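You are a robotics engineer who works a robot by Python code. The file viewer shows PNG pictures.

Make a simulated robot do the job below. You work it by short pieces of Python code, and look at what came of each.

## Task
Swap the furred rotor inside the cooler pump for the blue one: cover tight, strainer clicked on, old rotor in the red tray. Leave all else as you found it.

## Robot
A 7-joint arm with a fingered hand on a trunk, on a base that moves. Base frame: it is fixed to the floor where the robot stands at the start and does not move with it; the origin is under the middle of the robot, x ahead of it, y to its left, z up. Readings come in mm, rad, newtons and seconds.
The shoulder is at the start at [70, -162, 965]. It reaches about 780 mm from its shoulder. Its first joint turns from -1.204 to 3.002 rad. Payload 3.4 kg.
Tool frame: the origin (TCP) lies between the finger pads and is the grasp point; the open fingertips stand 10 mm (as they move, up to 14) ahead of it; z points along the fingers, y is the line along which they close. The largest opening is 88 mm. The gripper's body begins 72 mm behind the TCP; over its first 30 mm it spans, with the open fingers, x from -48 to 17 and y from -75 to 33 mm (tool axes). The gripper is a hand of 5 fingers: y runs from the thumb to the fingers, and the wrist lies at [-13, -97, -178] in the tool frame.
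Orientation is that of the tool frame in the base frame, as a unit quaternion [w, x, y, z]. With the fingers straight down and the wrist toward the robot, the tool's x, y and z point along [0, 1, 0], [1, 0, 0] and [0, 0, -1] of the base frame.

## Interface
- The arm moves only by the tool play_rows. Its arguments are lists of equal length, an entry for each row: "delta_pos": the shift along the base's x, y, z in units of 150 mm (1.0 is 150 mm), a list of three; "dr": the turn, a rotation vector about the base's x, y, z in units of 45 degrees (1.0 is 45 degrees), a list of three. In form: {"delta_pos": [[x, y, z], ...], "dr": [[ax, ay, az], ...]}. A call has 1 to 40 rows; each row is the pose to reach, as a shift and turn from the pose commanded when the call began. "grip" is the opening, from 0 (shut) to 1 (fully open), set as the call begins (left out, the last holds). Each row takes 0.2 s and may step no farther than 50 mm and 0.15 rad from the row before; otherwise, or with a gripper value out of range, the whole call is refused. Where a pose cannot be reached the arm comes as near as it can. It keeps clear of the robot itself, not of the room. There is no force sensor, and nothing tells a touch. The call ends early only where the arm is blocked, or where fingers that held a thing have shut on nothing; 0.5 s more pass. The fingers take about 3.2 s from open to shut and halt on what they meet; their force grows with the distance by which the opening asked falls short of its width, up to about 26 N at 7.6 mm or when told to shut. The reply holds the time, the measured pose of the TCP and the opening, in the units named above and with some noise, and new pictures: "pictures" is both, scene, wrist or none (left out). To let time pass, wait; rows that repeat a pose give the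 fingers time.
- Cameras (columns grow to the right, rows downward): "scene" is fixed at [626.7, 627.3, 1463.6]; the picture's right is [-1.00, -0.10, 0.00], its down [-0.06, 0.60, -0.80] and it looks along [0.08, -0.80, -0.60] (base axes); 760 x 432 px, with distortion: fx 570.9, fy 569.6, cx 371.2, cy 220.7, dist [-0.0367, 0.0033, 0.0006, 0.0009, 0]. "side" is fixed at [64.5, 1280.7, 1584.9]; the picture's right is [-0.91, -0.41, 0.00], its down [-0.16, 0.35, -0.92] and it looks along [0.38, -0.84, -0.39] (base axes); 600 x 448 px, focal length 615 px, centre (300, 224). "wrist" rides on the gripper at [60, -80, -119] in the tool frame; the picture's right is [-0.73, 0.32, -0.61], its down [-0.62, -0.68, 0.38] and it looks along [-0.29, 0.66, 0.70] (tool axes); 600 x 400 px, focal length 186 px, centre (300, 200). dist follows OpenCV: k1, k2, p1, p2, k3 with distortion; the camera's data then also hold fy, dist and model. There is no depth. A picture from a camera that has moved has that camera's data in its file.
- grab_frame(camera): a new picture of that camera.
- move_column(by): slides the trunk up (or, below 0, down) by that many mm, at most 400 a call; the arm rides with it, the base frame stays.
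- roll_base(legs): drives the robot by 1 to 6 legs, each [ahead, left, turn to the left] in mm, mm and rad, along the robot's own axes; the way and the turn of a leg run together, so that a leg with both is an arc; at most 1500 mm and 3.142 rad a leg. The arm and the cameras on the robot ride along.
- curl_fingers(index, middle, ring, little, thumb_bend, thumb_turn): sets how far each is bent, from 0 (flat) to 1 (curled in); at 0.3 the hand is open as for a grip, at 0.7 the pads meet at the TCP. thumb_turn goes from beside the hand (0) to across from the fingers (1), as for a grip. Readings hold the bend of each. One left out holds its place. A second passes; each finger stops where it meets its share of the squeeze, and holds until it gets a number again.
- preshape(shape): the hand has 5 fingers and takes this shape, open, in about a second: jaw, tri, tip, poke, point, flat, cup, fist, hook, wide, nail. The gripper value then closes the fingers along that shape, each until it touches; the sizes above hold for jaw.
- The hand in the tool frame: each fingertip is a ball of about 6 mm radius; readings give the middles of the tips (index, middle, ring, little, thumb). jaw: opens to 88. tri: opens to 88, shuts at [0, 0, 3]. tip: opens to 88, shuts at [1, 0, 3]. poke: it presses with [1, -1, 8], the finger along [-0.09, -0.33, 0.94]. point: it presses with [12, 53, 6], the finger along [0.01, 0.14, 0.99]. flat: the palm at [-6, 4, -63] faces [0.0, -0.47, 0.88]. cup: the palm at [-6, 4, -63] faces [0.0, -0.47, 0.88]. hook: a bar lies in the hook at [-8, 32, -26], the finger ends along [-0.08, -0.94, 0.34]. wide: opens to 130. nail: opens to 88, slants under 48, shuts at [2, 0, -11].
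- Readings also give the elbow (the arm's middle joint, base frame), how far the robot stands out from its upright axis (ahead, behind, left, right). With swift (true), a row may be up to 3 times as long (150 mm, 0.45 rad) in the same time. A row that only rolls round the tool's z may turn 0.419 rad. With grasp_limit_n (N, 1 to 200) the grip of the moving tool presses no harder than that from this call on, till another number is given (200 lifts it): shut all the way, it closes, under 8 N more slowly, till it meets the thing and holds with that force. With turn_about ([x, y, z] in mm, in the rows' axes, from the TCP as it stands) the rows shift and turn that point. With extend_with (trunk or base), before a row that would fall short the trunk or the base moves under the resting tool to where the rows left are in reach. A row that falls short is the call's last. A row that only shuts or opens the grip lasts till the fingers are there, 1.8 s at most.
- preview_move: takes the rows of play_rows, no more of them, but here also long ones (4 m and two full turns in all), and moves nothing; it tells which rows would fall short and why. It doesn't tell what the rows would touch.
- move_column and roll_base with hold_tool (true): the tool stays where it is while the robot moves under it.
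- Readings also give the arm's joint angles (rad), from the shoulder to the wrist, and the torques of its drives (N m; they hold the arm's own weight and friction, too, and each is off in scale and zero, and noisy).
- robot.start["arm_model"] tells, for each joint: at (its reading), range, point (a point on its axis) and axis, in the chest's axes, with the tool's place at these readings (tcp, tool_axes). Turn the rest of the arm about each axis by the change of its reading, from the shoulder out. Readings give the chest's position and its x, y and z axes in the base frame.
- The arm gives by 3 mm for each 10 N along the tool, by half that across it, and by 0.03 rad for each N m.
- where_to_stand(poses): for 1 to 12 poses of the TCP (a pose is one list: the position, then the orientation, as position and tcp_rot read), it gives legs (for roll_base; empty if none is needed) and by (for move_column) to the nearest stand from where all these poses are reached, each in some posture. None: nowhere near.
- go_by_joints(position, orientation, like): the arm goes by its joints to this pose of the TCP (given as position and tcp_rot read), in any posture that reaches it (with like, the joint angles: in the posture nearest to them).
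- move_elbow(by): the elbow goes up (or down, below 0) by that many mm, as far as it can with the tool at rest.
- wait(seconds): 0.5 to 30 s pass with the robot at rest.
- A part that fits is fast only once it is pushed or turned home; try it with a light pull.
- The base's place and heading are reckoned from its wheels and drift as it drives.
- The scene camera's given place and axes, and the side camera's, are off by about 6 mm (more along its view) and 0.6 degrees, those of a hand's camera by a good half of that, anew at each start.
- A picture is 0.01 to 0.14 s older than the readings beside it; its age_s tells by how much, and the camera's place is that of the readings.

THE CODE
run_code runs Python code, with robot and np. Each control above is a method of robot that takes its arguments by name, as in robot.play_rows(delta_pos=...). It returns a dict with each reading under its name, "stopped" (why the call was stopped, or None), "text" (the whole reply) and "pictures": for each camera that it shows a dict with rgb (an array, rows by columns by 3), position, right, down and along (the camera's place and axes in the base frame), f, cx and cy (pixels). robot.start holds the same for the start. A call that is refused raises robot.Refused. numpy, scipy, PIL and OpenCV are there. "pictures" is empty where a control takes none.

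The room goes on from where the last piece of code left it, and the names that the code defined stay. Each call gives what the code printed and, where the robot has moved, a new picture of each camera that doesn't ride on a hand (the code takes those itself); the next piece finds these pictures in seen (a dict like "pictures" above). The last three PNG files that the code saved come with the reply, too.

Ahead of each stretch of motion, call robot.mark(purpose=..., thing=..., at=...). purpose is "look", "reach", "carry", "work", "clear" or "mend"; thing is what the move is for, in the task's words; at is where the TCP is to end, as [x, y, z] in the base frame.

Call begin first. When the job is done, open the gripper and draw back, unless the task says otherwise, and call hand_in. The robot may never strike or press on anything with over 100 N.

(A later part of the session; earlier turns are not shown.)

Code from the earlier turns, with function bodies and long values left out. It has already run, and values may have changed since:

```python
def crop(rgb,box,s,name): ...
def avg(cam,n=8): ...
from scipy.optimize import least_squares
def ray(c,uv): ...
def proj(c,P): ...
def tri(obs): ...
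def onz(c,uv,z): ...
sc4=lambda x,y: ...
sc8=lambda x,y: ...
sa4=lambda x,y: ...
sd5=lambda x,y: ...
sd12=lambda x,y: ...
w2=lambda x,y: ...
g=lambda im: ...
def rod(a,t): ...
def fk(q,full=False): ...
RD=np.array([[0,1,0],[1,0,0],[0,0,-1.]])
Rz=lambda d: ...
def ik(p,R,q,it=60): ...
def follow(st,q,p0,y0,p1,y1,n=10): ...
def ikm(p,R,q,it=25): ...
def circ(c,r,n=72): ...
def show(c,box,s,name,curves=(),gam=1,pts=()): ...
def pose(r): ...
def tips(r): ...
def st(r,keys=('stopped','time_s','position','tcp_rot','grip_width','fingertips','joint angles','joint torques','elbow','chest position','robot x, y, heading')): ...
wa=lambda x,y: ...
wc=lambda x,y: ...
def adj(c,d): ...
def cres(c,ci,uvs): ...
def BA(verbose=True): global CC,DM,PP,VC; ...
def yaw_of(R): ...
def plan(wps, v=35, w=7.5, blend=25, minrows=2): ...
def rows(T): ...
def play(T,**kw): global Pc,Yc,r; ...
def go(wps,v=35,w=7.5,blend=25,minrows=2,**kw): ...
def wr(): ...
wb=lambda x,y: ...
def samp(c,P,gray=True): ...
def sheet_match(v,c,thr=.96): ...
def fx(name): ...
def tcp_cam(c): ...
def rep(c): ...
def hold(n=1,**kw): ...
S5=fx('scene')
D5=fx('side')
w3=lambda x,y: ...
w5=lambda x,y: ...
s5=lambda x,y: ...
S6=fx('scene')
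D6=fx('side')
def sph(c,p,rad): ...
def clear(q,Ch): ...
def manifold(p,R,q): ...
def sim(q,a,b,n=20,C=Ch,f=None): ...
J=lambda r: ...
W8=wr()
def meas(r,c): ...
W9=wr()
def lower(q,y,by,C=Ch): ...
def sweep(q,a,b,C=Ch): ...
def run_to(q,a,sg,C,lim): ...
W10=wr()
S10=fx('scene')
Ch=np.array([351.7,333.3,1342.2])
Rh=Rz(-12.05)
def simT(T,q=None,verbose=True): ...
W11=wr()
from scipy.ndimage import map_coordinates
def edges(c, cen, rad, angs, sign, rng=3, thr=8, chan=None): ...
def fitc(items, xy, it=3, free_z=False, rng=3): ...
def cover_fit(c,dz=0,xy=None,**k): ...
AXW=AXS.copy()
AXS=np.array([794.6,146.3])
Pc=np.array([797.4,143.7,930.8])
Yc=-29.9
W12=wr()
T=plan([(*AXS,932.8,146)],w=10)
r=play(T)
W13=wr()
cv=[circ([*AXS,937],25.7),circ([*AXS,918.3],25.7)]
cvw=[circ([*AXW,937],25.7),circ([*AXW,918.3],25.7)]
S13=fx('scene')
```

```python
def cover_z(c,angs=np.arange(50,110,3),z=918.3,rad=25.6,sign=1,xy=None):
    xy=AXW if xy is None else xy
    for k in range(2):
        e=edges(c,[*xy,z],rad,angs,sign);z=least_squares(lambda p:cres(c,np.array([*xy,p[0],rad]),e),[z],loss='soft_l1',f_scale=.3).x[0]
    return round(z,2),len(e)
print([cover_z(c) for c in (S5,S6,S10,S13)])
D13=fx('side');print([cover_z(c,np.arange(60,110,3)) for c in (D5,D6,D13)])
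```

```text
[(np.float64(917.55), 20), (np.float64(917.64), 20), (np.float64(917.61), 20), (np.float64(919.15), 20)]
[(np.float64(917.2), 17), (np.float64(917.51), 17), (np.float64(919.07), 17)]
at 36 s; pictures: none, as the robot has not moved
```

```python
robot.mark(purpose='work',thing='cover',at=[*AXS,935])
r=hold(grip=0.70);W14=wr();rep(W14);print(cover_fit(W14,1.5))
T=plan([(*AXS,932.3,-28)],w=15);simT(T)
r=play(T);W15=wr();rep(W15);print(cover_fit(W15,1.5))
r=hold(grip=0);W16=wr();rep(W16);print(cover_fit(W16,1.5),cover_z(fx('scene')))
T=plan([(*AXS,934.6,143)],w=11);simT(T)
r=play(T);W17=wr();rep(W17);R17=r;print(cover_fit(W17,3))
S17=fx('scene');D17=fx('side');print(cover_z(S17,z=920),cover_z(D17,np.arange(60,110,3),920))
show(adj(W17,DM),(180,130,380,330),6,'b.png',gam=.7,curves=cv)
show(S17,(200,270,340,410),8,'c.png',gam=.7,curves=cvw,pts=[PP[k] for k in ('ltl','ltr','outlet')])
```

```text
stopped: None; time_s: 37.5; position: [795.2, 146.7, 934.6]; tcp_rot: [-0.003, -0.467, 0.884, 0.001]; grip_width: 61.4; fingertips: [[8.3, 37.6, 3.3], [-6.9, 36.9, 1.9], [-21.1, -7.6, -47.4], [-31.1, -7.0, -52.4], [0.3, -38.2, 2.4]]; joint angles: [1.34, 0.206, -2.19, 0.785, -0.719, 1.398, 0.726]; joint torques: [13.78, -0.74, 2.27, -1.39, 0.26, 0.39, 0.1]; elbow: [669.6, 57.2, 1256.5]; chest position: [353.2, 329.6, 1342.6]; robot x, y, heading: [351.8, 332.1, -0.211]
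  err [0.6 0.4 1.8] rot err mrad [-1.  6. -5.] rows 1
  cam tcp [795.85 144.33 933.99] err [ 1.25 -1.97  1.19] rot mrad [ 0.8  6.4 -7.9]
(array([793.63, 145.85,   0.  ]), 0.58, [24, 12, 18])
sim: shelf clear 38 ok True end q [ 1.47  0.41 -2.34  1.84  0.52 -1.17  2.28]
stopped: None; time_s: 40.8; position: [794.8, 145.3, 932.2]; tcp_rot: [-0.001, 0.859, 0.512, 0.001]; grip_width: 61.1; fingertips: [[8.3, 37.6, 3.3], [-6.9, 36.9, 1.9], [-20.9, -6.2, -47.5], [-31.1, -7.0, -52.4], [0.3, -38.2, 2.4]]; joint angles: [1.312, 0.508, -2.103, 1.847, 0.463, -1.279, 2.087]; joint torques: [10.84, -0.36, 3.18, 0.54, -0.36, -0.22, 0.03]; elbow: [625.5, -23.9, 1255.7]; chest position: [352.6, 329.4, 1342.7]; robot x, y, heading: [351.7, 332.1, -0.211]
  err [ 0.2 -1.  -0.1] rot err mrad [ 3. -1. -7.] rows 14
  cam tcp [794.4  144.94 932.71] err [-0.2  -1.36  0.41] rot mrad [ 3.2  2.5 -5. ]
(array([793.82, 145.01,  -0.  ]), 0.69, [24, 19, 18])
stopped: None; time_s: 42.3; position: [794.6, 145.7, 933.3]; tcp_rot: [-0.002, 0.858, 0.514, -0.002]; grip_width: 37.7; fingertips: [[8.6, 27.0, 3.5], [-7.9, 27.3, 3.3], [-19.8, -6.3, -50.4], [-30.6, -6.4, -55.2], [0.5, -28.8, 3.5]]; joint angles: [1.312, 0.506, -2.105, 1.847, 0.461, -1.278, 2.086]; joint torques: [12.06, 0.83, 3.55, 0.21, -0.47, -0.35, 0.06]; elbow: [625.5, -23.9, 1255.7]; chest position: [352.5, 329.7, 1342.6]; robot x, y, heading: [351.7, 332.1, -0.211]
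  err [ 0.  -0.6  1. ] rot err mrad [ 1.  5. -3.] rows 1
  cam tcp [794.34 146.16 933.74] err [-0.26 -0.14  1.44] rot mrad [ 2.5  3.1 -2.5]
(array([794.74, 145.09,   0.  ]), 0.64, [24, 19, 18]) (np.float64(919.12), 20)
sim: shelf clear 35 ok True end q [ 1.43  0.14 -2.53  0.8  -0.36  1.3   0.62]
stopped: None; time_s: 46.3; position: [792.8, 146.5, 934.7]; tcp_rot: [-0.002, -0.446, 0.895, 0.003]; grip_width: 36.5; fingertips: [[8.6, 27.0, 3.5], [-9.0, 27.9, 3.8], [-20.4, -4.1, -55.9], [-30.9, -4.8, -59.0], [-1.4, -29.6, 3.3]]; joint angles: [1.363, 0.225, -2.229, 0.831, -0.667, 1.354, 0.75]; joint torques: [16.62, 0.52, 2.61, -2.31, 0.03, 0.05, 0.06]; elbow: [668.0, 49.2, 1262.3]; chest position: [353.7, 329.6, 1342.3]; robot x, y, heading: [351.7, 332.1, -0.211]
  err [-1.8  0.2  0.1] rot err mrad [ 4.  6. -0.] rows 18
  cam tcp [791.64 143.96 933.83] err [-2.96 -2.34 -0.77] rot mrad [0.8 5.5 0.3]
(array([792.47, 145.12,  -0.  ]), 0.61, [24, 14, 18])
(np.float64(920.6), 20) (np.float64(920.69), 17)
at 46 s; pictures: scene, side, b.png, c.png
```

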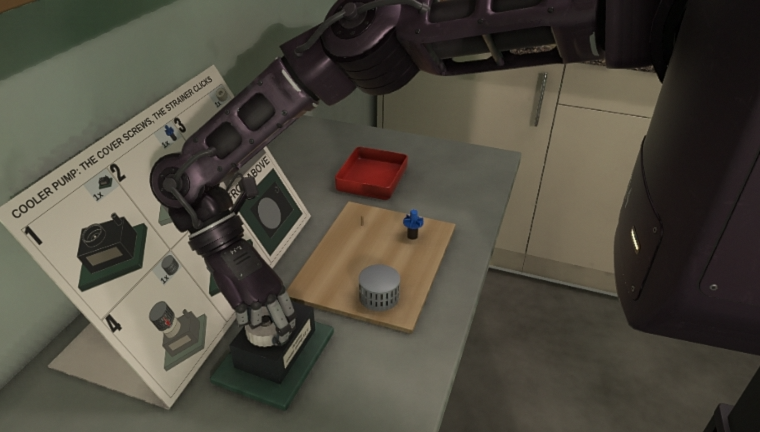

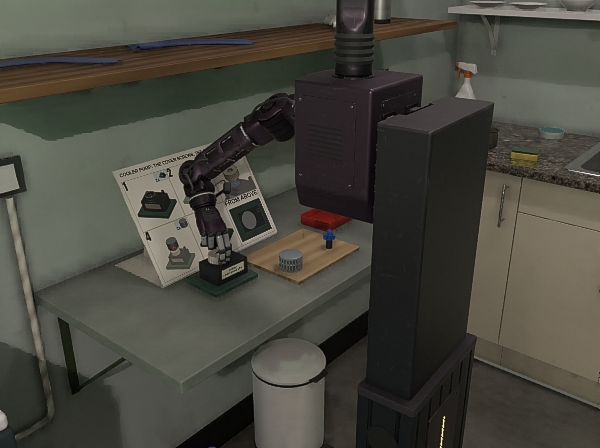

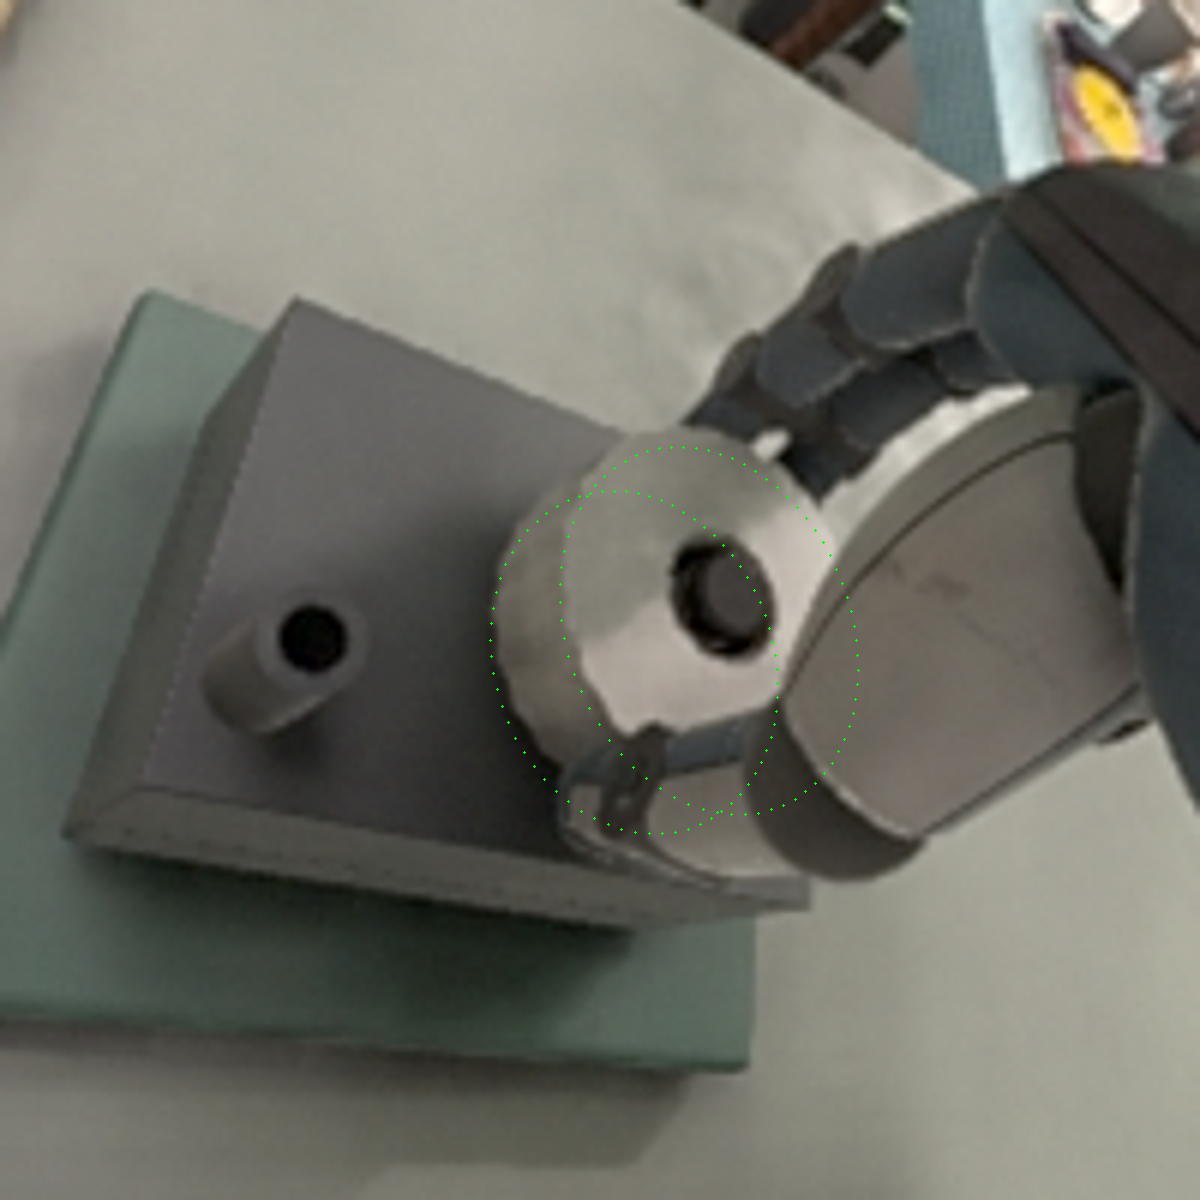

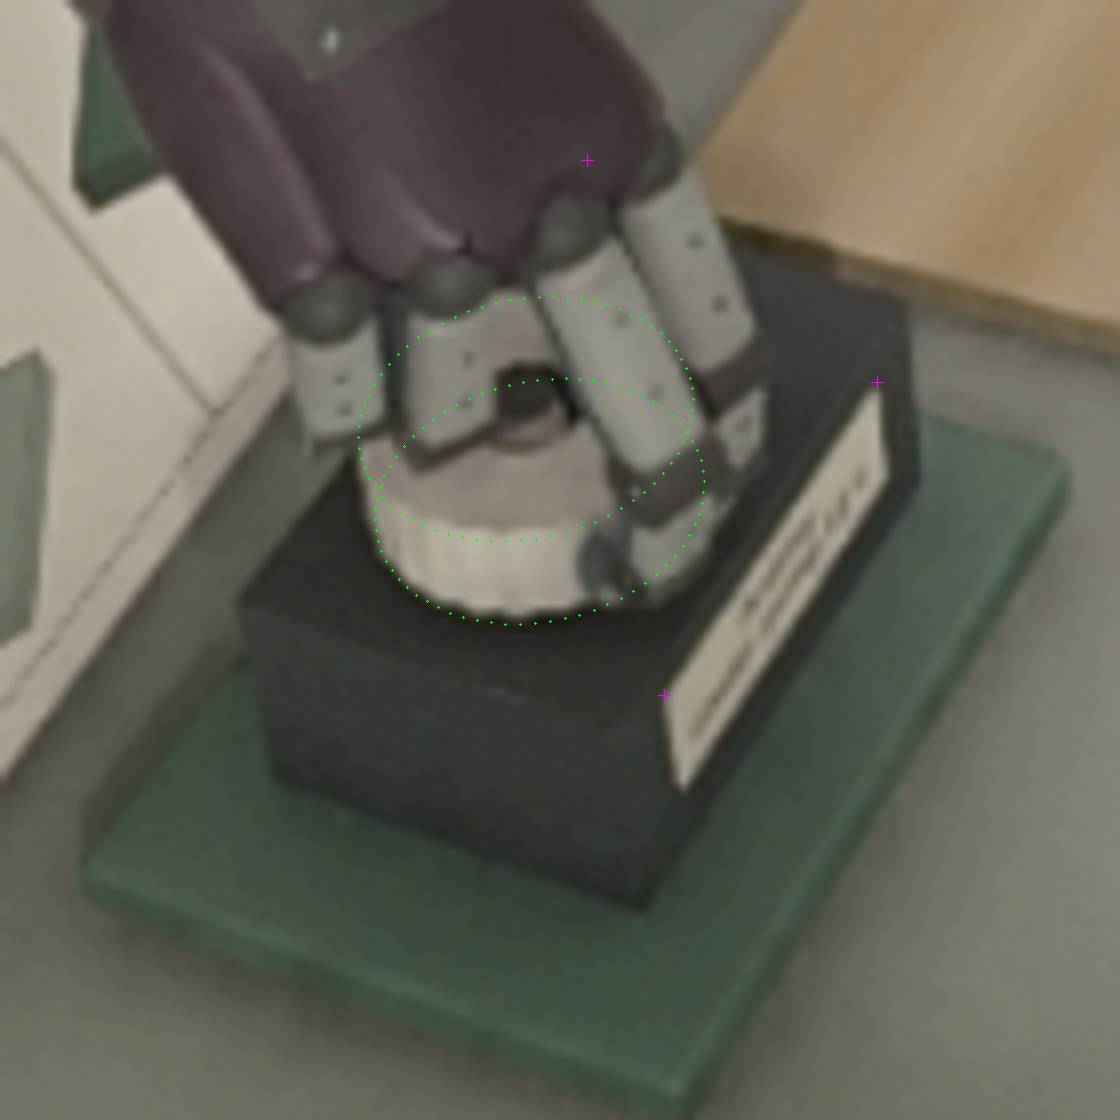

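```python
r=play([(793.6,146,936.2,143),(793.2,145.8,937.6,143)]);rep(wr())
print(cover_z(fx('scene'),z=922),cover_z(fx('side'),np.arange(60,110,3),922))
```

```text
stopped: None; time_s: 47.1; position: [792.6, 146.3, 935.2]; tcp_rot: [-0.001, -0.446, 0.895, 0.0]; grip_width: 36.5; fingertips: [[8.6, 27.0, 3.5], [-9.0, 27.9, 3.8], [-20.4, -4.1, -55.9], [-30.9, -4.8, -59.0], [-1.4, -29.6, 3.3]]; joint angles: [1.372, 0.234, -2.231, 0.853, -0.67, 1.342, 0.763]; joint torques: [18.57, 0.48, 3.44, -2.03, 0.45, 0.65, 0.11]; elbow: [666.5, 48.4, 1265.1]; chest position: [354.7, 329.1, 1341.2]; robot x, y, heading: [351.8, 332.1, -0.211]
  err [-0.6  0.5 -2.4] rot err mrad [-1.  2. -0.] rows 2
  cam tcp [793.01 143.9  935.5 ] err [-0.19 -1.9  -2.1 ] rot mrad [-1.2  4.1 -3. ]
(np.float64(920.64), 20) (np.float64(920.69), 17)
at 47 s; pictures: scene, side
```

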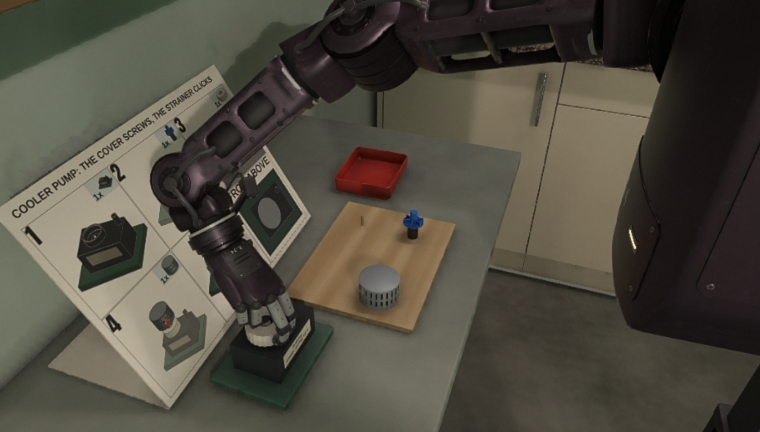

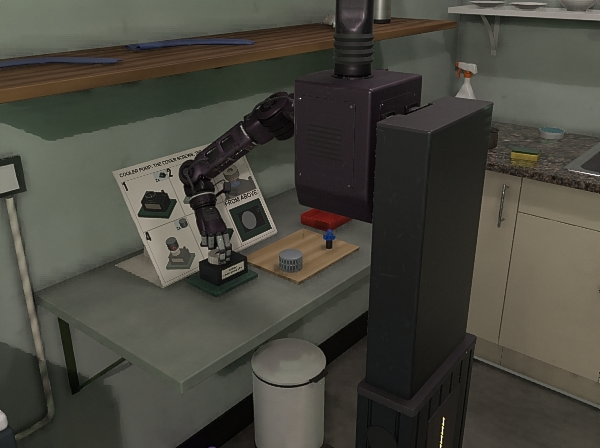

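```python
AXS=np.array([794.2,145.9])
r=play([(*AXS,934.2,143)],grip=0.70)
if r['grip_width']<55: r=hold(grip=0.70)
T=plan([(*AXS,933.6,-28)],w=15);simT(T)
r=play(T)
r=hold(grip=0);W18=wr();rep(W18);R18=r;print(cover_fit(W18,3),cover_z(fx('scene'),z=920.5))
T=plan([(*AXS,936.4,60)],w=11);simT(T)
r=play(T);W19=wr();rep(W19);R19=r;print(cover_fit(W19,4))
S19=fx('scene');D19=fx('side');print(cover_z(S19,z=922),cover_z(D19,np.arange(60,110,3),922))
show(adj(W19,DM),(180,130,380,330),6,'b.png',gam=.7,curves=cv)
show(S19,(200,270,340,410),8,'c.png',gam=.7,curves=cvw,pts=[PP[k] for k in ('ltl','ltr','outlet')])
```

```text
stopped: None; time_s: 48.6; position: [793.2, 147.0, 934.8]; tcp_rot: [0.0, -0.445, 0.895, 0.0]; grip_width: 61.6; fingertips: [[7.9, 36.8, 3.5], [-7.4, 36.9, 3.0], [-21.3, -6.2, -47.3], [-31.6, -6.6, -54.1], [0.0, -37.6, 1.9]]; joint angles: [1.368, 0.229, -2.229, 0.843, -0.67, 1.344, 0.761]; joint torques: [14.24, -0.16, 2.17, -1.18, 0.29, 0.41, 0.08]; elbow: [666.5, 49.8, 1263.2]; chest position: [354.2, 329.8, 1340.0]; robot x, y, heading: [351.7, 332.0, -0.211]
  err [-1.   1.1  0.6] rot err mrad [ 0.  0. -2.] rows 1
sim: shelf clear 38 ok True end q [ 1.47  0.41 -2.34  1.84  0.52 -1.17  2.28]
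stopped: None; time_s: 51.9; position: [794.1, 147.2, 933.2]; tcp_rot: [-0.002, 0.859, 0.512, 0.001]; grip_width: 61.3; fingertips: [[7.9, 36.8, 3.5], [-7.4, 36.9, 3.0], [-21.1, -6.1, -46.9], [-29.4, -7.3, -51.5], [0.0, -37.6, 1.9]]; joint angles: [1.323, 0.504, -2.115, 1.854, 0.463, -1.279, 2.105]; joint torques: [11.22, 0.41, 3.05, 0.73, -0.5, -0.09, 0.03]; elbow: [625.1, -21.0, 1258.3]; chest position: [353.7, 329.6, 1340.4]; robot x, y, heading: [351.7, 332.1, -0.211]
  err [-0.1  1.3 -0.4] rot err mrad [ 4.  0. -7.] rows 14
stopped: None; time_s: 54.1; position: [793.8, 147.4, 933.2]; tcp_rot: [-0.002, 0.858, 0.513, 0.002]; grip_width: 37.8; fingertips: [[7.4, 28.0, 3.0], [-7.2, 27.8, 2.8], [-20.6, -5.9, -52.8], [-30.3, -4.7, -57.8], [0.0, -28.8, 2.6]]; joint angles: [1.323, 0.503, -2.115, 1.852, 0.464, -1.276, 2.1]; joint torques: [12.71, -0.63, 4.46, 0.01, -1.01, -0.26, 0.14]; elbow: [625.1, -21.0, 1258.3]; chest position: [352.5, 328.6, 1343.3]; robot x, y, heading: [351.7, 332.1, -0.211]
  err [-0.4  1.5 -0.4] rot err mrad [ 5. -1. -4.] rows 1
  cam tcp [793.92 147.43 933.87] err [-0.28  1.53  0.27] rot mrad [ 6.1 -0.3 -4. ]
(array([794.36, 146.8 ,  -0.  ]), 0.61, [24, 19, 18]) (np.float64(920.58), 20)
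sim: shelf clear 37 ok True end q [ 1.59  0.52 -2.53  1.55  0.08  0.16  1.33]
stopped: None; time_s: 56.7; position: [793.7, 145.8, 934.7]; tcp_rot: [-0.004, 0.259, 0.966, -0.001]; grip_width: 37.2; fingertips: [[6.3, 28.1, 3.9], [-7.2, 27.8, 2.8], [-20.9, -4.2, -54.7], [-30.8, -5.7, -58.9], [0.0, -28.8, 2.6]]; joint angles: [1.595, 0.504, -2.545, 1.559, 0.183, 0.148, 1.248]; joint torques: [15.32, -1.22, 4.09, -1.46, 0.07, 0.26, 0.11]; elbow: [630.8, -28.1, 1326.8]; chest position: [353.1, 327.9, 1343.6]; robot x, y, heading: [351.7, 332.1, -0.211]
  err [-0.5 -0.1 -1.7] rot err mrad [ 0.  8. -0.] rows 10
  cam tcp [794.07 145.57 935.1 ] err [-0.13 -0.33 -1.3 ] rot mrad [3.1 5.7 0.1]
(array([794.09, 146.38,  -0.  ]), 0.59, [24, 19, 18])
(np.float64(920.65), 20) (np.float64(921.17), 17)
at 57 s; pictures: scene, side, b.png, c.png
```

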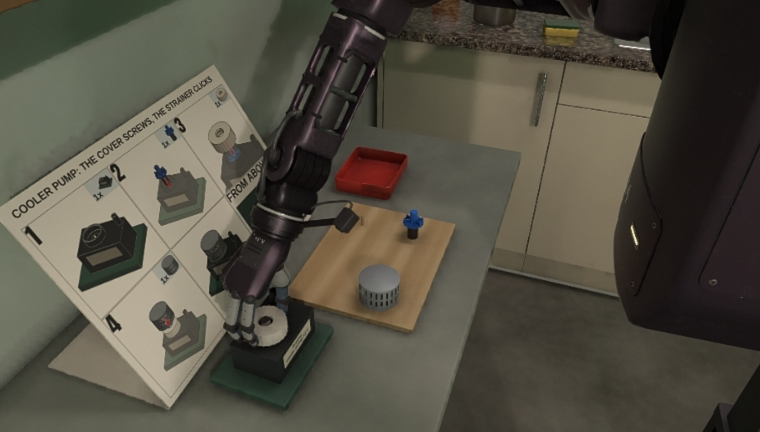

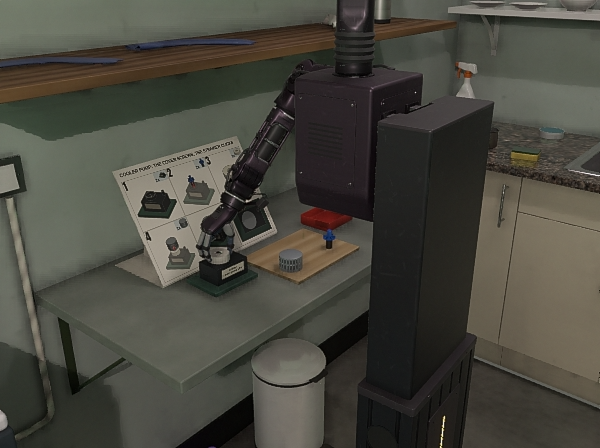

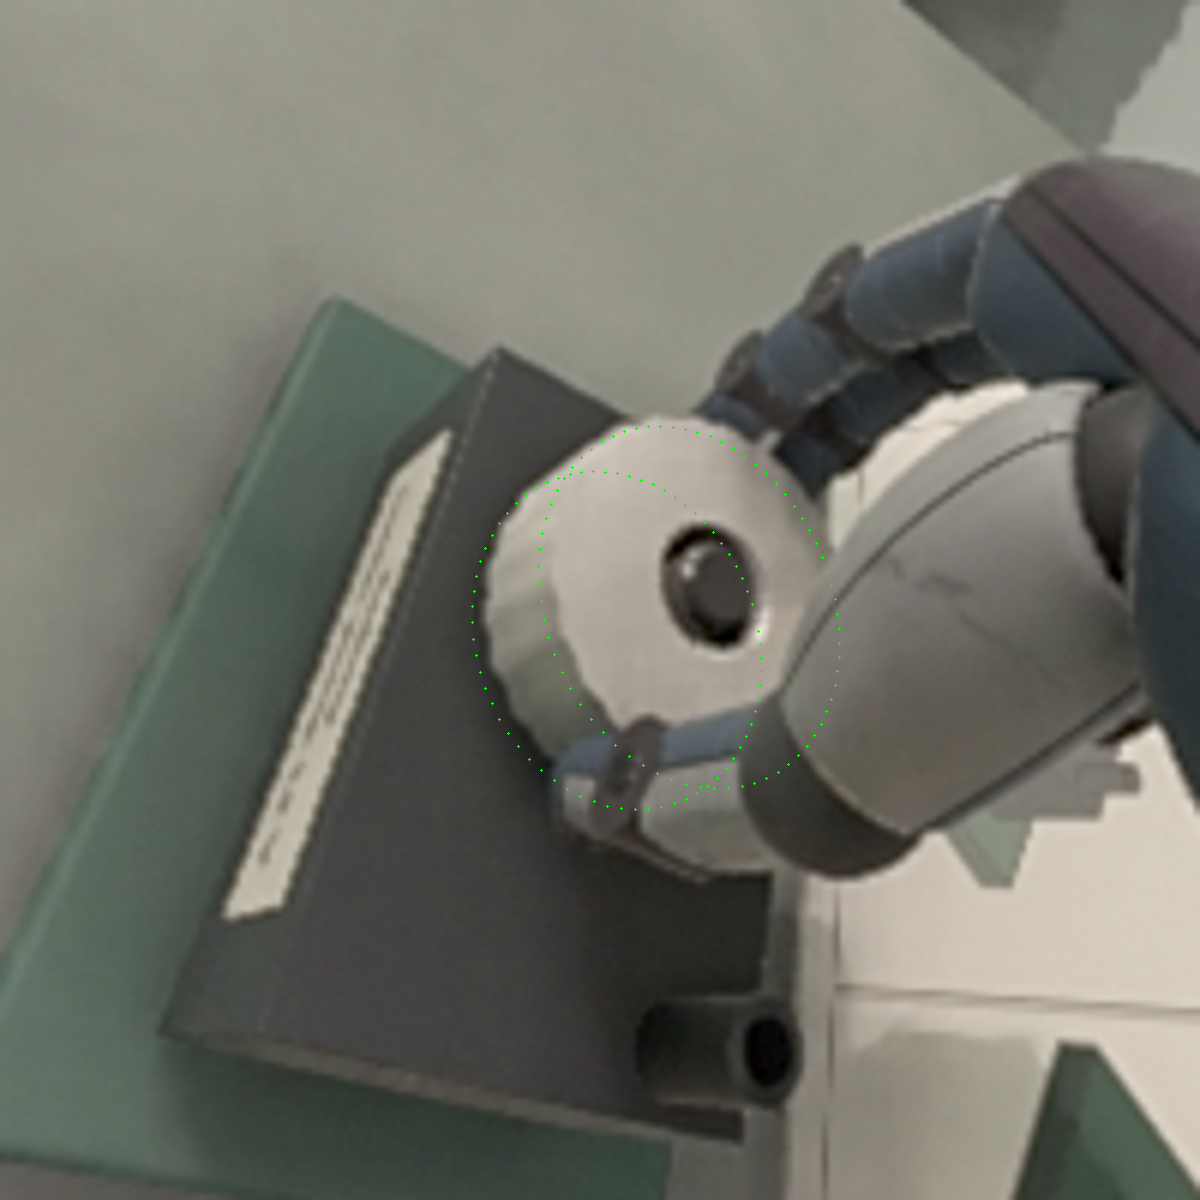

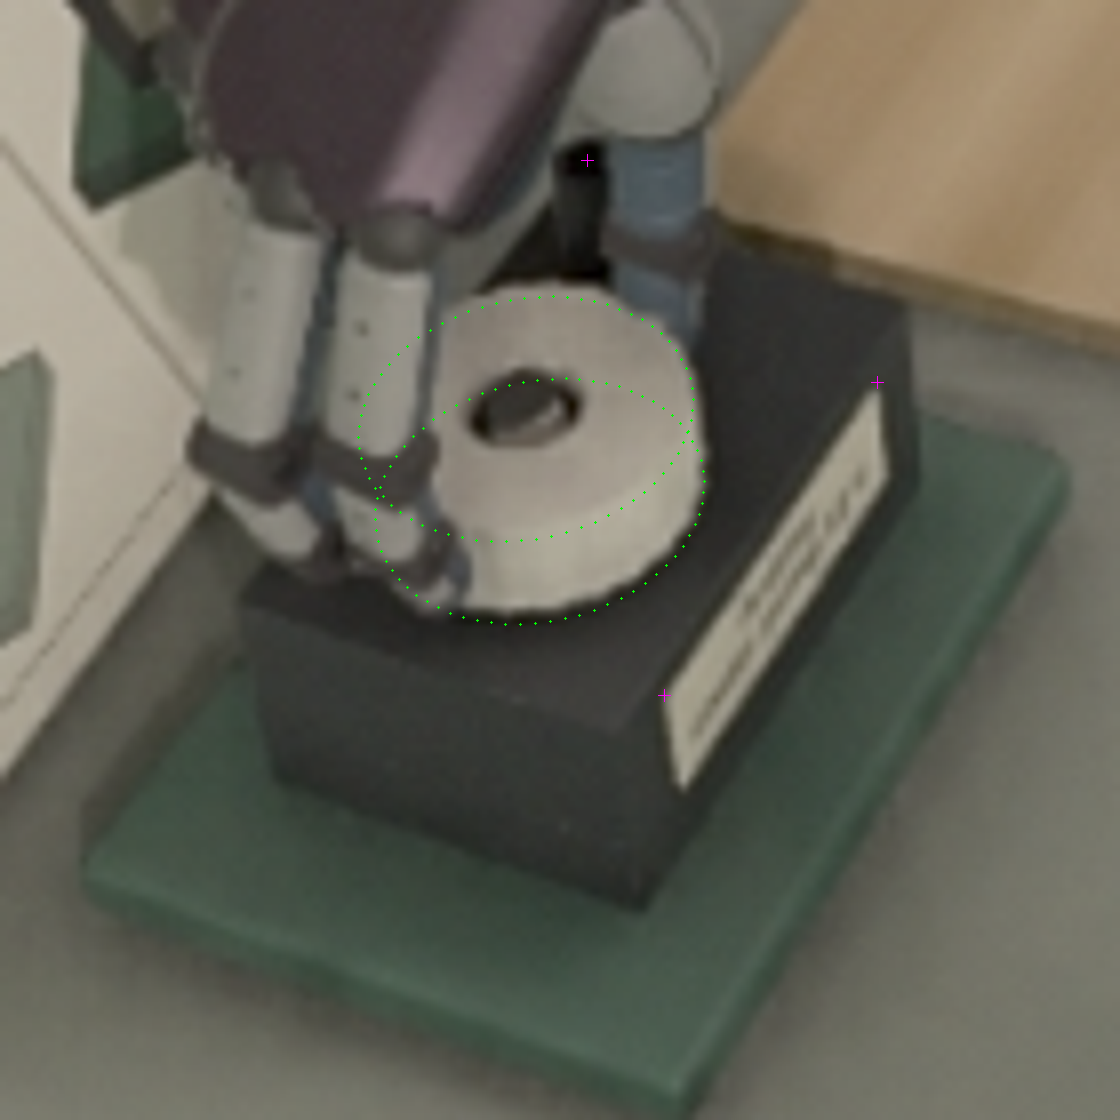

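```python
print([cover_z(c,np.arange(85,140,3),z=z) for c,z in((S6,918),(S19,921))])
T=plan([(793.4,145.9,937.2,143)],w=11);simT(T)
r=play(T);W20=wr();rep(W20);R20=r;print(cover_fit(W20,5))
S20=fx('scene');D20=fx('side');print(cover_z(S20,z=923),cover_z(D20,np.arange(60,110,3),923))
show(S20,(200,270,340,410),8,'c.png',gam=.7,curves=cvw,pts=[PP[k] for k in ('ltl','ltr','outlet')])
```

```text
[(np.float64(917.71), 19), (np.float64(921.26), 19)]
sim: shelf clear 34 ok True end q [ 1.44  0.15 -2.53  0.82 -0.36  1.3   0.62]
stopped: None; time_s: 59.0; position: [792.4, 146.1, 936.1]; tcp_rot: [-0.002, -0.446, 0.895, 0.001]; grip_width: 36.9; fingertips: [[6.3, 28.1, 3.9], [-7.7, 27.9, 2.7], [-20.9, -4.2, -54.7], [-30.8, -5.7, -58.9], [-1.6, -28.1, 2.1]]; joint angles: [1.361, 0.232, -2.203, 0.838, -0.695, 1.361, 0.77]; joint torques: [16.14, -1.38, 2.97, -0.78, 0.76, 0.68, 0.14]; elbow: [663.3, 50.7, 1262.6]; chest position: [353.7, 329.2, 1341.6]; robot x, y, heading: [351.7, 332.0, -0.211]
  err [-1.   0.2 -1.1] rot err mrad [ 0.  4. -0.] rows 10
  cam tcp [793.19 143.78 936.15] err [-0.21 -2.12 -1.05] rot mrad [-1.9  8.1 -1.4]
(array([792.94, 145.14,  -0.  ]), 0.55, [21, 13, 18])
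(np.float64(921.9), 20) (np.float64(921.82), 17)
at 59 s; pictures: scene, side, c.png
```

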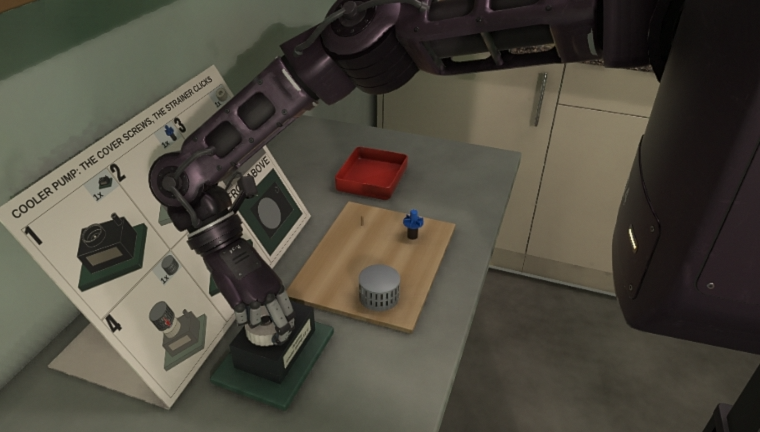

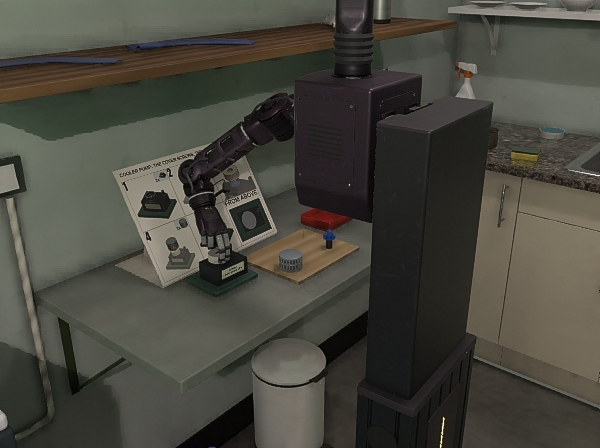

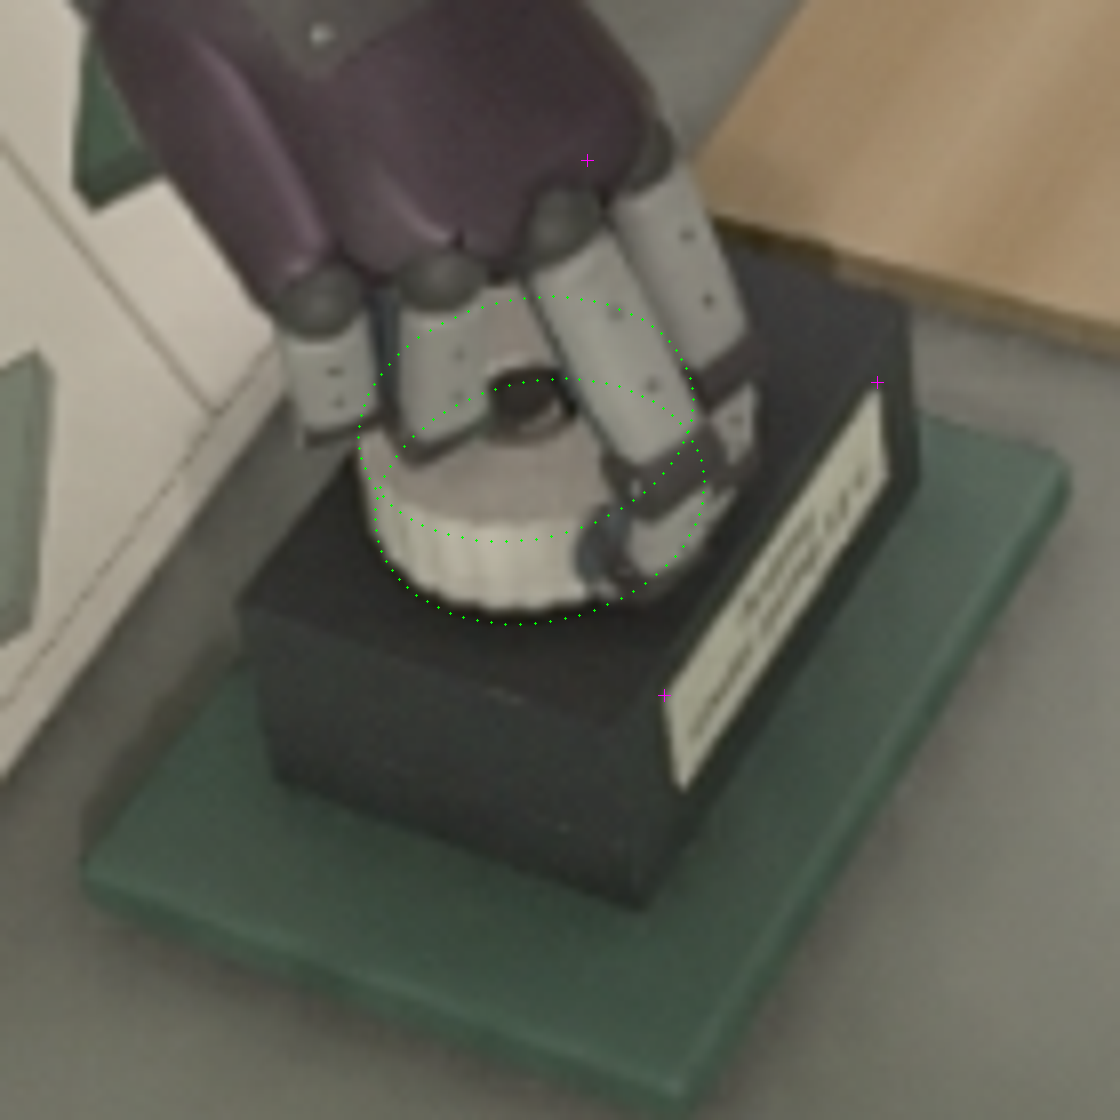

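```python
r=play([(*AXS,935.4,143)],grip=0.70)
if r['grip_width']<55: r=hold(grip=0.70)
r=go([(794.2,145.6,934.8,-28)],w=15)
r=hold(grip=0);W21=wr();rep(W21);R21=r;print(cover_fit(W21,4.3),cover_z(fx('scene'),z=922))
T=plan([(*AXS,937.5,30)],w=11);simT(T)
r=play(T);W22=wr();rep(W22);R22=r;print(cover_fit(W22,5))
S22=fx('scene');D22=fx('side');print(cover_z(S22,np.arange(70,140,3),z=923),cover_z(D22,np.arange(60,110,3),923))
show(adj(W22,DM),(180,130,380,330),6,'b.png',gam=.7,curves=cv)
show(S22,(200,270,340,410),8,'c.png',gam=.7,curves=cvw,pts=[PP[k] for k in ('ltl','ltr','outlet')])
```

```text
stopped: None; time_s: 60.2; position: [792.9, 146.4, 935.9]; tcp_rot: [-0.003, -0.446, 0.895, 0.001]; grip_width: 62.1; fingertips: [[7.2, 36.9, 3.9], [-8.7, 36.8, 3.3], [-20.8, -6.8, -48.5], [-30.2, -6.9, -55.2], [0.2, -38.8, 2.2]]; joint angles: [1.358, 0.229, -2.203, 0.831, -0.695, 1.363, 0.768]; joint torques: [14.32, 0.06, 2.02, -1.02, 0.26, 0.32, 0.11]; elbow: [668.6, 50.7, 1260.3]; chest position: [353.5, 329.1, 1342.3]; robot x, y, heading: [351.7, 332.1, -0.211]
  err [-1.3  0.5  0.5] rot err mrad [-1.  6. -0.] rows 1
stopped: None; time_s: 63.4; position: [791.4, 146.3, 935.8]; tcp_rot: [-0.003, 0.858, 0.513, 0.001]; grip_width: 61.4; fingertips: [[7.2, 36.9, 3.9], [-8.7, 36.8, 3.3], [-20.9, -6.3, -45.6], [-31.9, -7.4, -52.0], [0.2, -38.8, 2.2]]; joint angles: [1.328, 0.51, -2.117, 1.861, 0.466, -1.274, 2.101]; joint torques: [11.78, 0.47, 3.32, 0.8, -0.36, -0.13, 0.04]; elbow: [621.9, -21.7, 1259.0]; chest position: [353.0, 329.6, 1341.7]; robot x, y, heading: [351.7, 332.1, -0.211]
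  err [-2.8  0.7  1. ] rot err mrad [ 6.  1. -4.] rows 14
stopped: None; time_s: 64.9; position: [791.5, 146.0, 935.6]; tcp_rot: [-0.004, 0.857, 0.516, 0.001]; grip_width: 39.7; fingertips: [[8.4, 28.8, 3.1], [-7.7, 28.3, 3.1], [-21.1, -6.5, -49.6], [-30.1, -6.7, -55.0], [-0.5, -28.4, 2.6]]; joint angles: [1.328, 0.51, -2.119, 1.861, 0.464, -1.272, 2.1]; joint torques: [11.55, -0.14, 3.57, 0.91, -0.27, -0.11, 0.07]; elbow: [621.9, -21.7, 1259.0]; chest position: [353.0, 329.3, 1341.7]; robot x, y, heading: [351.7, 332.1, -0.211]
  err [-2.7  0.4  0.8] rot err mrad [8. 2. 2.] rows 1
  cam tcp [793.12 146.41 934.68] err [-1.08  0.81 -0.12] rot mrad [8.6 1.3 0.3]
(array([793.94, 146.5 ,  -0.  ]), 0.63, [24, 19, 18]) (np.float64(921.89), 20)
sim: shelf clear 54 ok True end q [ 1.53  0.61 -2.4   1.77  0.22 -0.36  1.51]
stopped: None; time_s: 67.0; position: [792.8, 146.1, 936.8]; tcp_rot: [-0.003, 0.502, 0.865, 0.0]; grip_width: 38.4; fingertips: [[7.9, 28.4, 2.7], [-8.5, 27.5, 2.7], [-21.4, -3.7, -54.5], [-30.4, -5.1, -58.6], [-0.4, -28.8, 2.5]]; joint angles: [1.456, 0.663, -2.274, 1.78, 0.386, -0.414, 1.276]; joint torques: [12.62, -1.3, 4.61, 1.44, -0.14, 0.62, 0.2]; elbow: [597.3, -65.0, 1295.0]; chest position: [353.9, 329.0, 1342.5]; robot x, y, heading: [351.8, 332.1, -0.211]
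  err [-1.4  0.2 -0.7] rot err mrad [ 3.  5. -4.] rows 8
  cam tcp [793.7  145.83 936.  ] err [-0.5  -0.07 -1.5 ] rot mrad [ 2.7  7.8 -4.4]
(array([794.19, 146.14,  -0.  ]), 0.56, [24, 18, 18])
(np.float64(922.49), 24) (np.float64(922.15), 17)
at 67 s; pictures: scene, side, b.png, c.png
```

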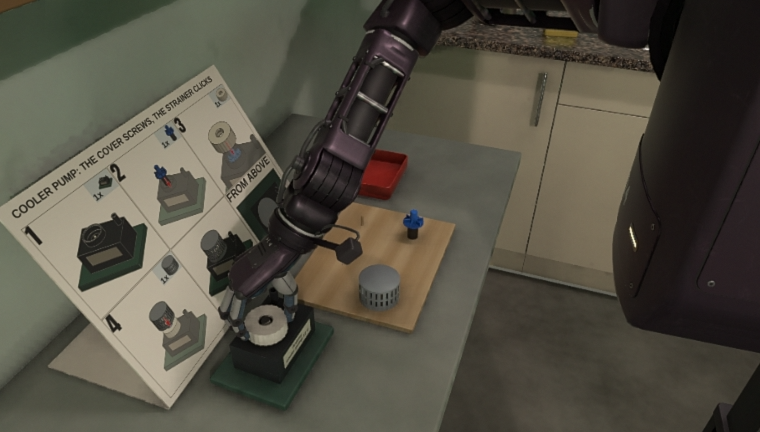

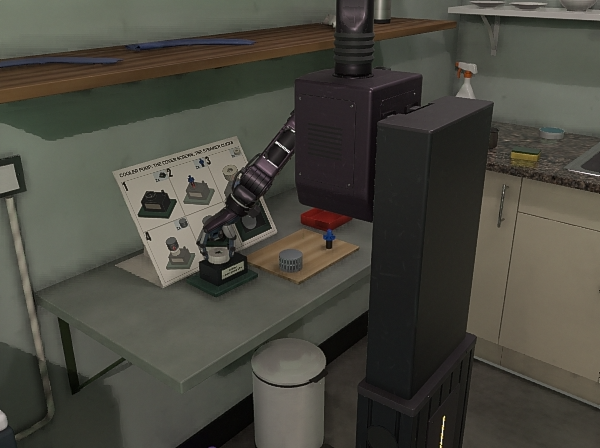

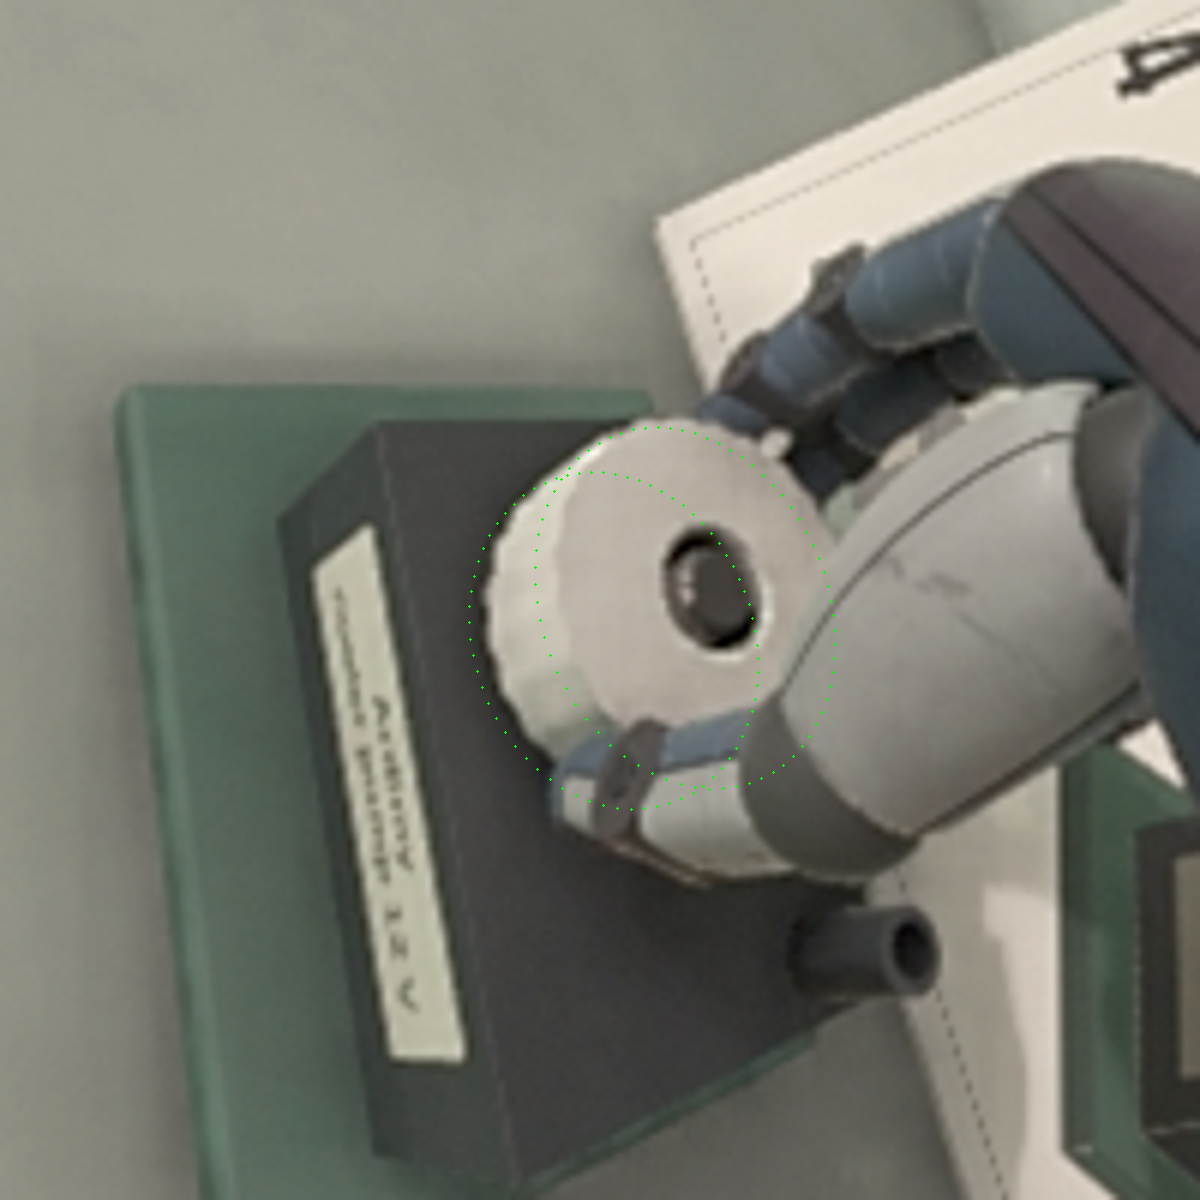

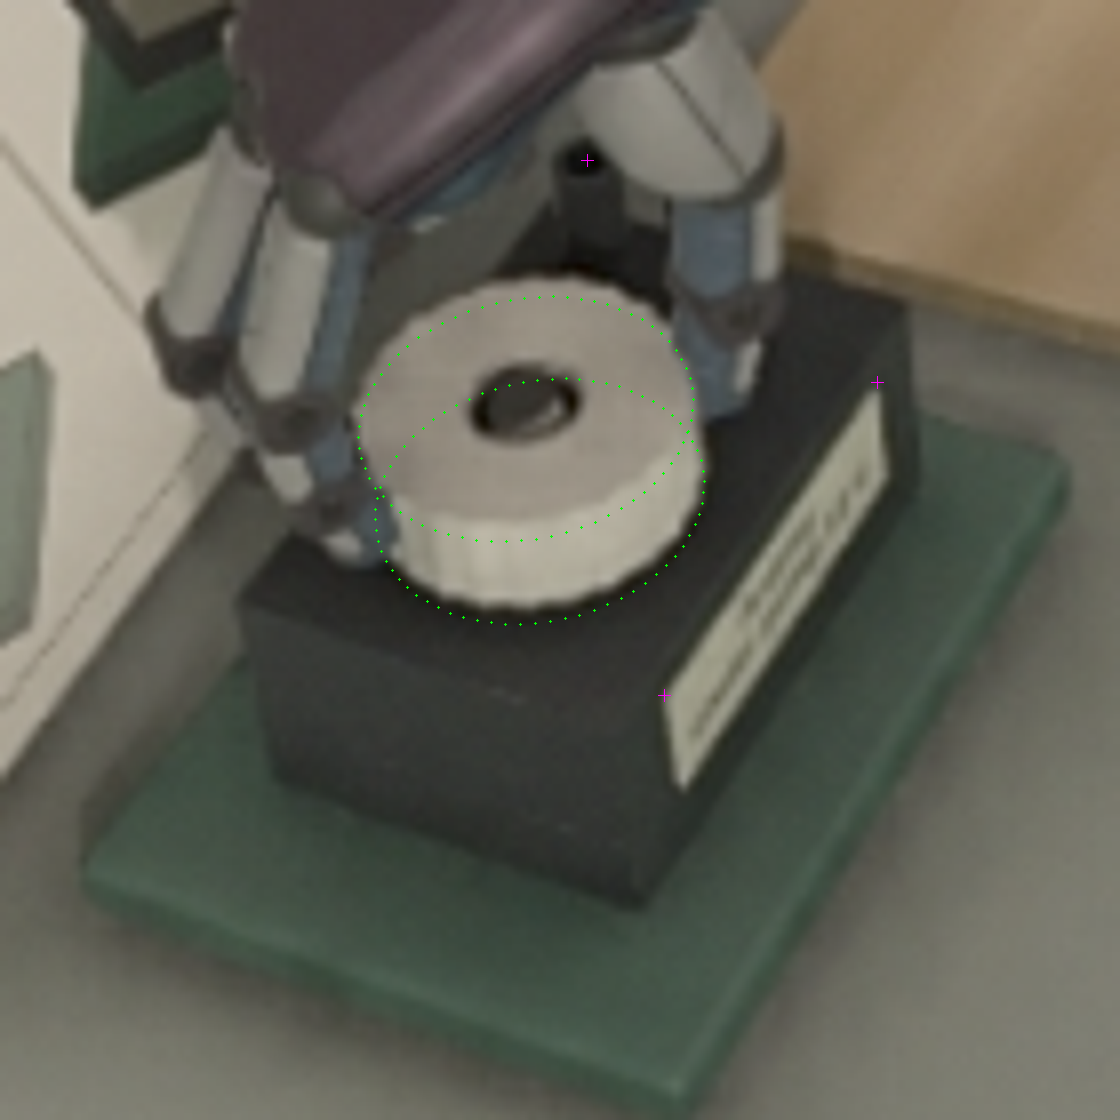

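```python
T=plan([(794.2,145.9,938.8,146)],w=11);simT(T)
r=play(T);W23=wr();rep(W23);R23=r;print(cover_fit(W23,6))
S23=fx('scene');D23=fx('side');print(cover_z(S23,z=924),cover_z(D23,np.arange(60,110,3),924))
show(S23,(200,270,340,410),8,'c.png',gam=.7,curves=cvw,pts=[PP[k] for k in ('ltl','ltr','outlet')])
```

```text
sim: shelf clear 34 ok True end q [ 1.44  0.13 -2.53  0.8  -0.38  1.33  0.59]
stopped: None; time_s: 70.0; position: [793.5, 145.7, 937.7]; tcp_rot: [-0.003, -0.467, 0.884, -0.001]; grip_width: 36.5; fingertips: [[7.4, 27.8, 4.3], [-8.5, 27.5, 2.7], [-21.4, -3.7, -54.5], [-30.4, -5.1, -58.6], [0.0, -28.3, 3.0]]; joint angles: [1.358, 0.225, -2.187, 0.833, -0.73, 1.386, 0.747]; joint torques: [15.91, -0.37, 2.66, -1.92, 0.3, 0.72, 0.05]; elbow: [665.8, 52.6, 1261.7]; chest position: [354.6, 329.1, 1342.8]; robot x, y, heading: [351.7, 332.0, -0.211]
  err [-0.7 -0.2 -1.1] rot err mrad [-5.  4. -5.] rows 13
  cam tcp [793.21 146.07 937.52] err [-0.99  0.17 -1.28] rot mrad [-4.1  3.  -5.4]
(array([793.31, 147.19,  -0.  ]), 0.49, [22, 12, 18])
(np.float64(923.36), 20) (np.float64(923.36), 17)
at 70 s; pictures: scene, side, c.png
```

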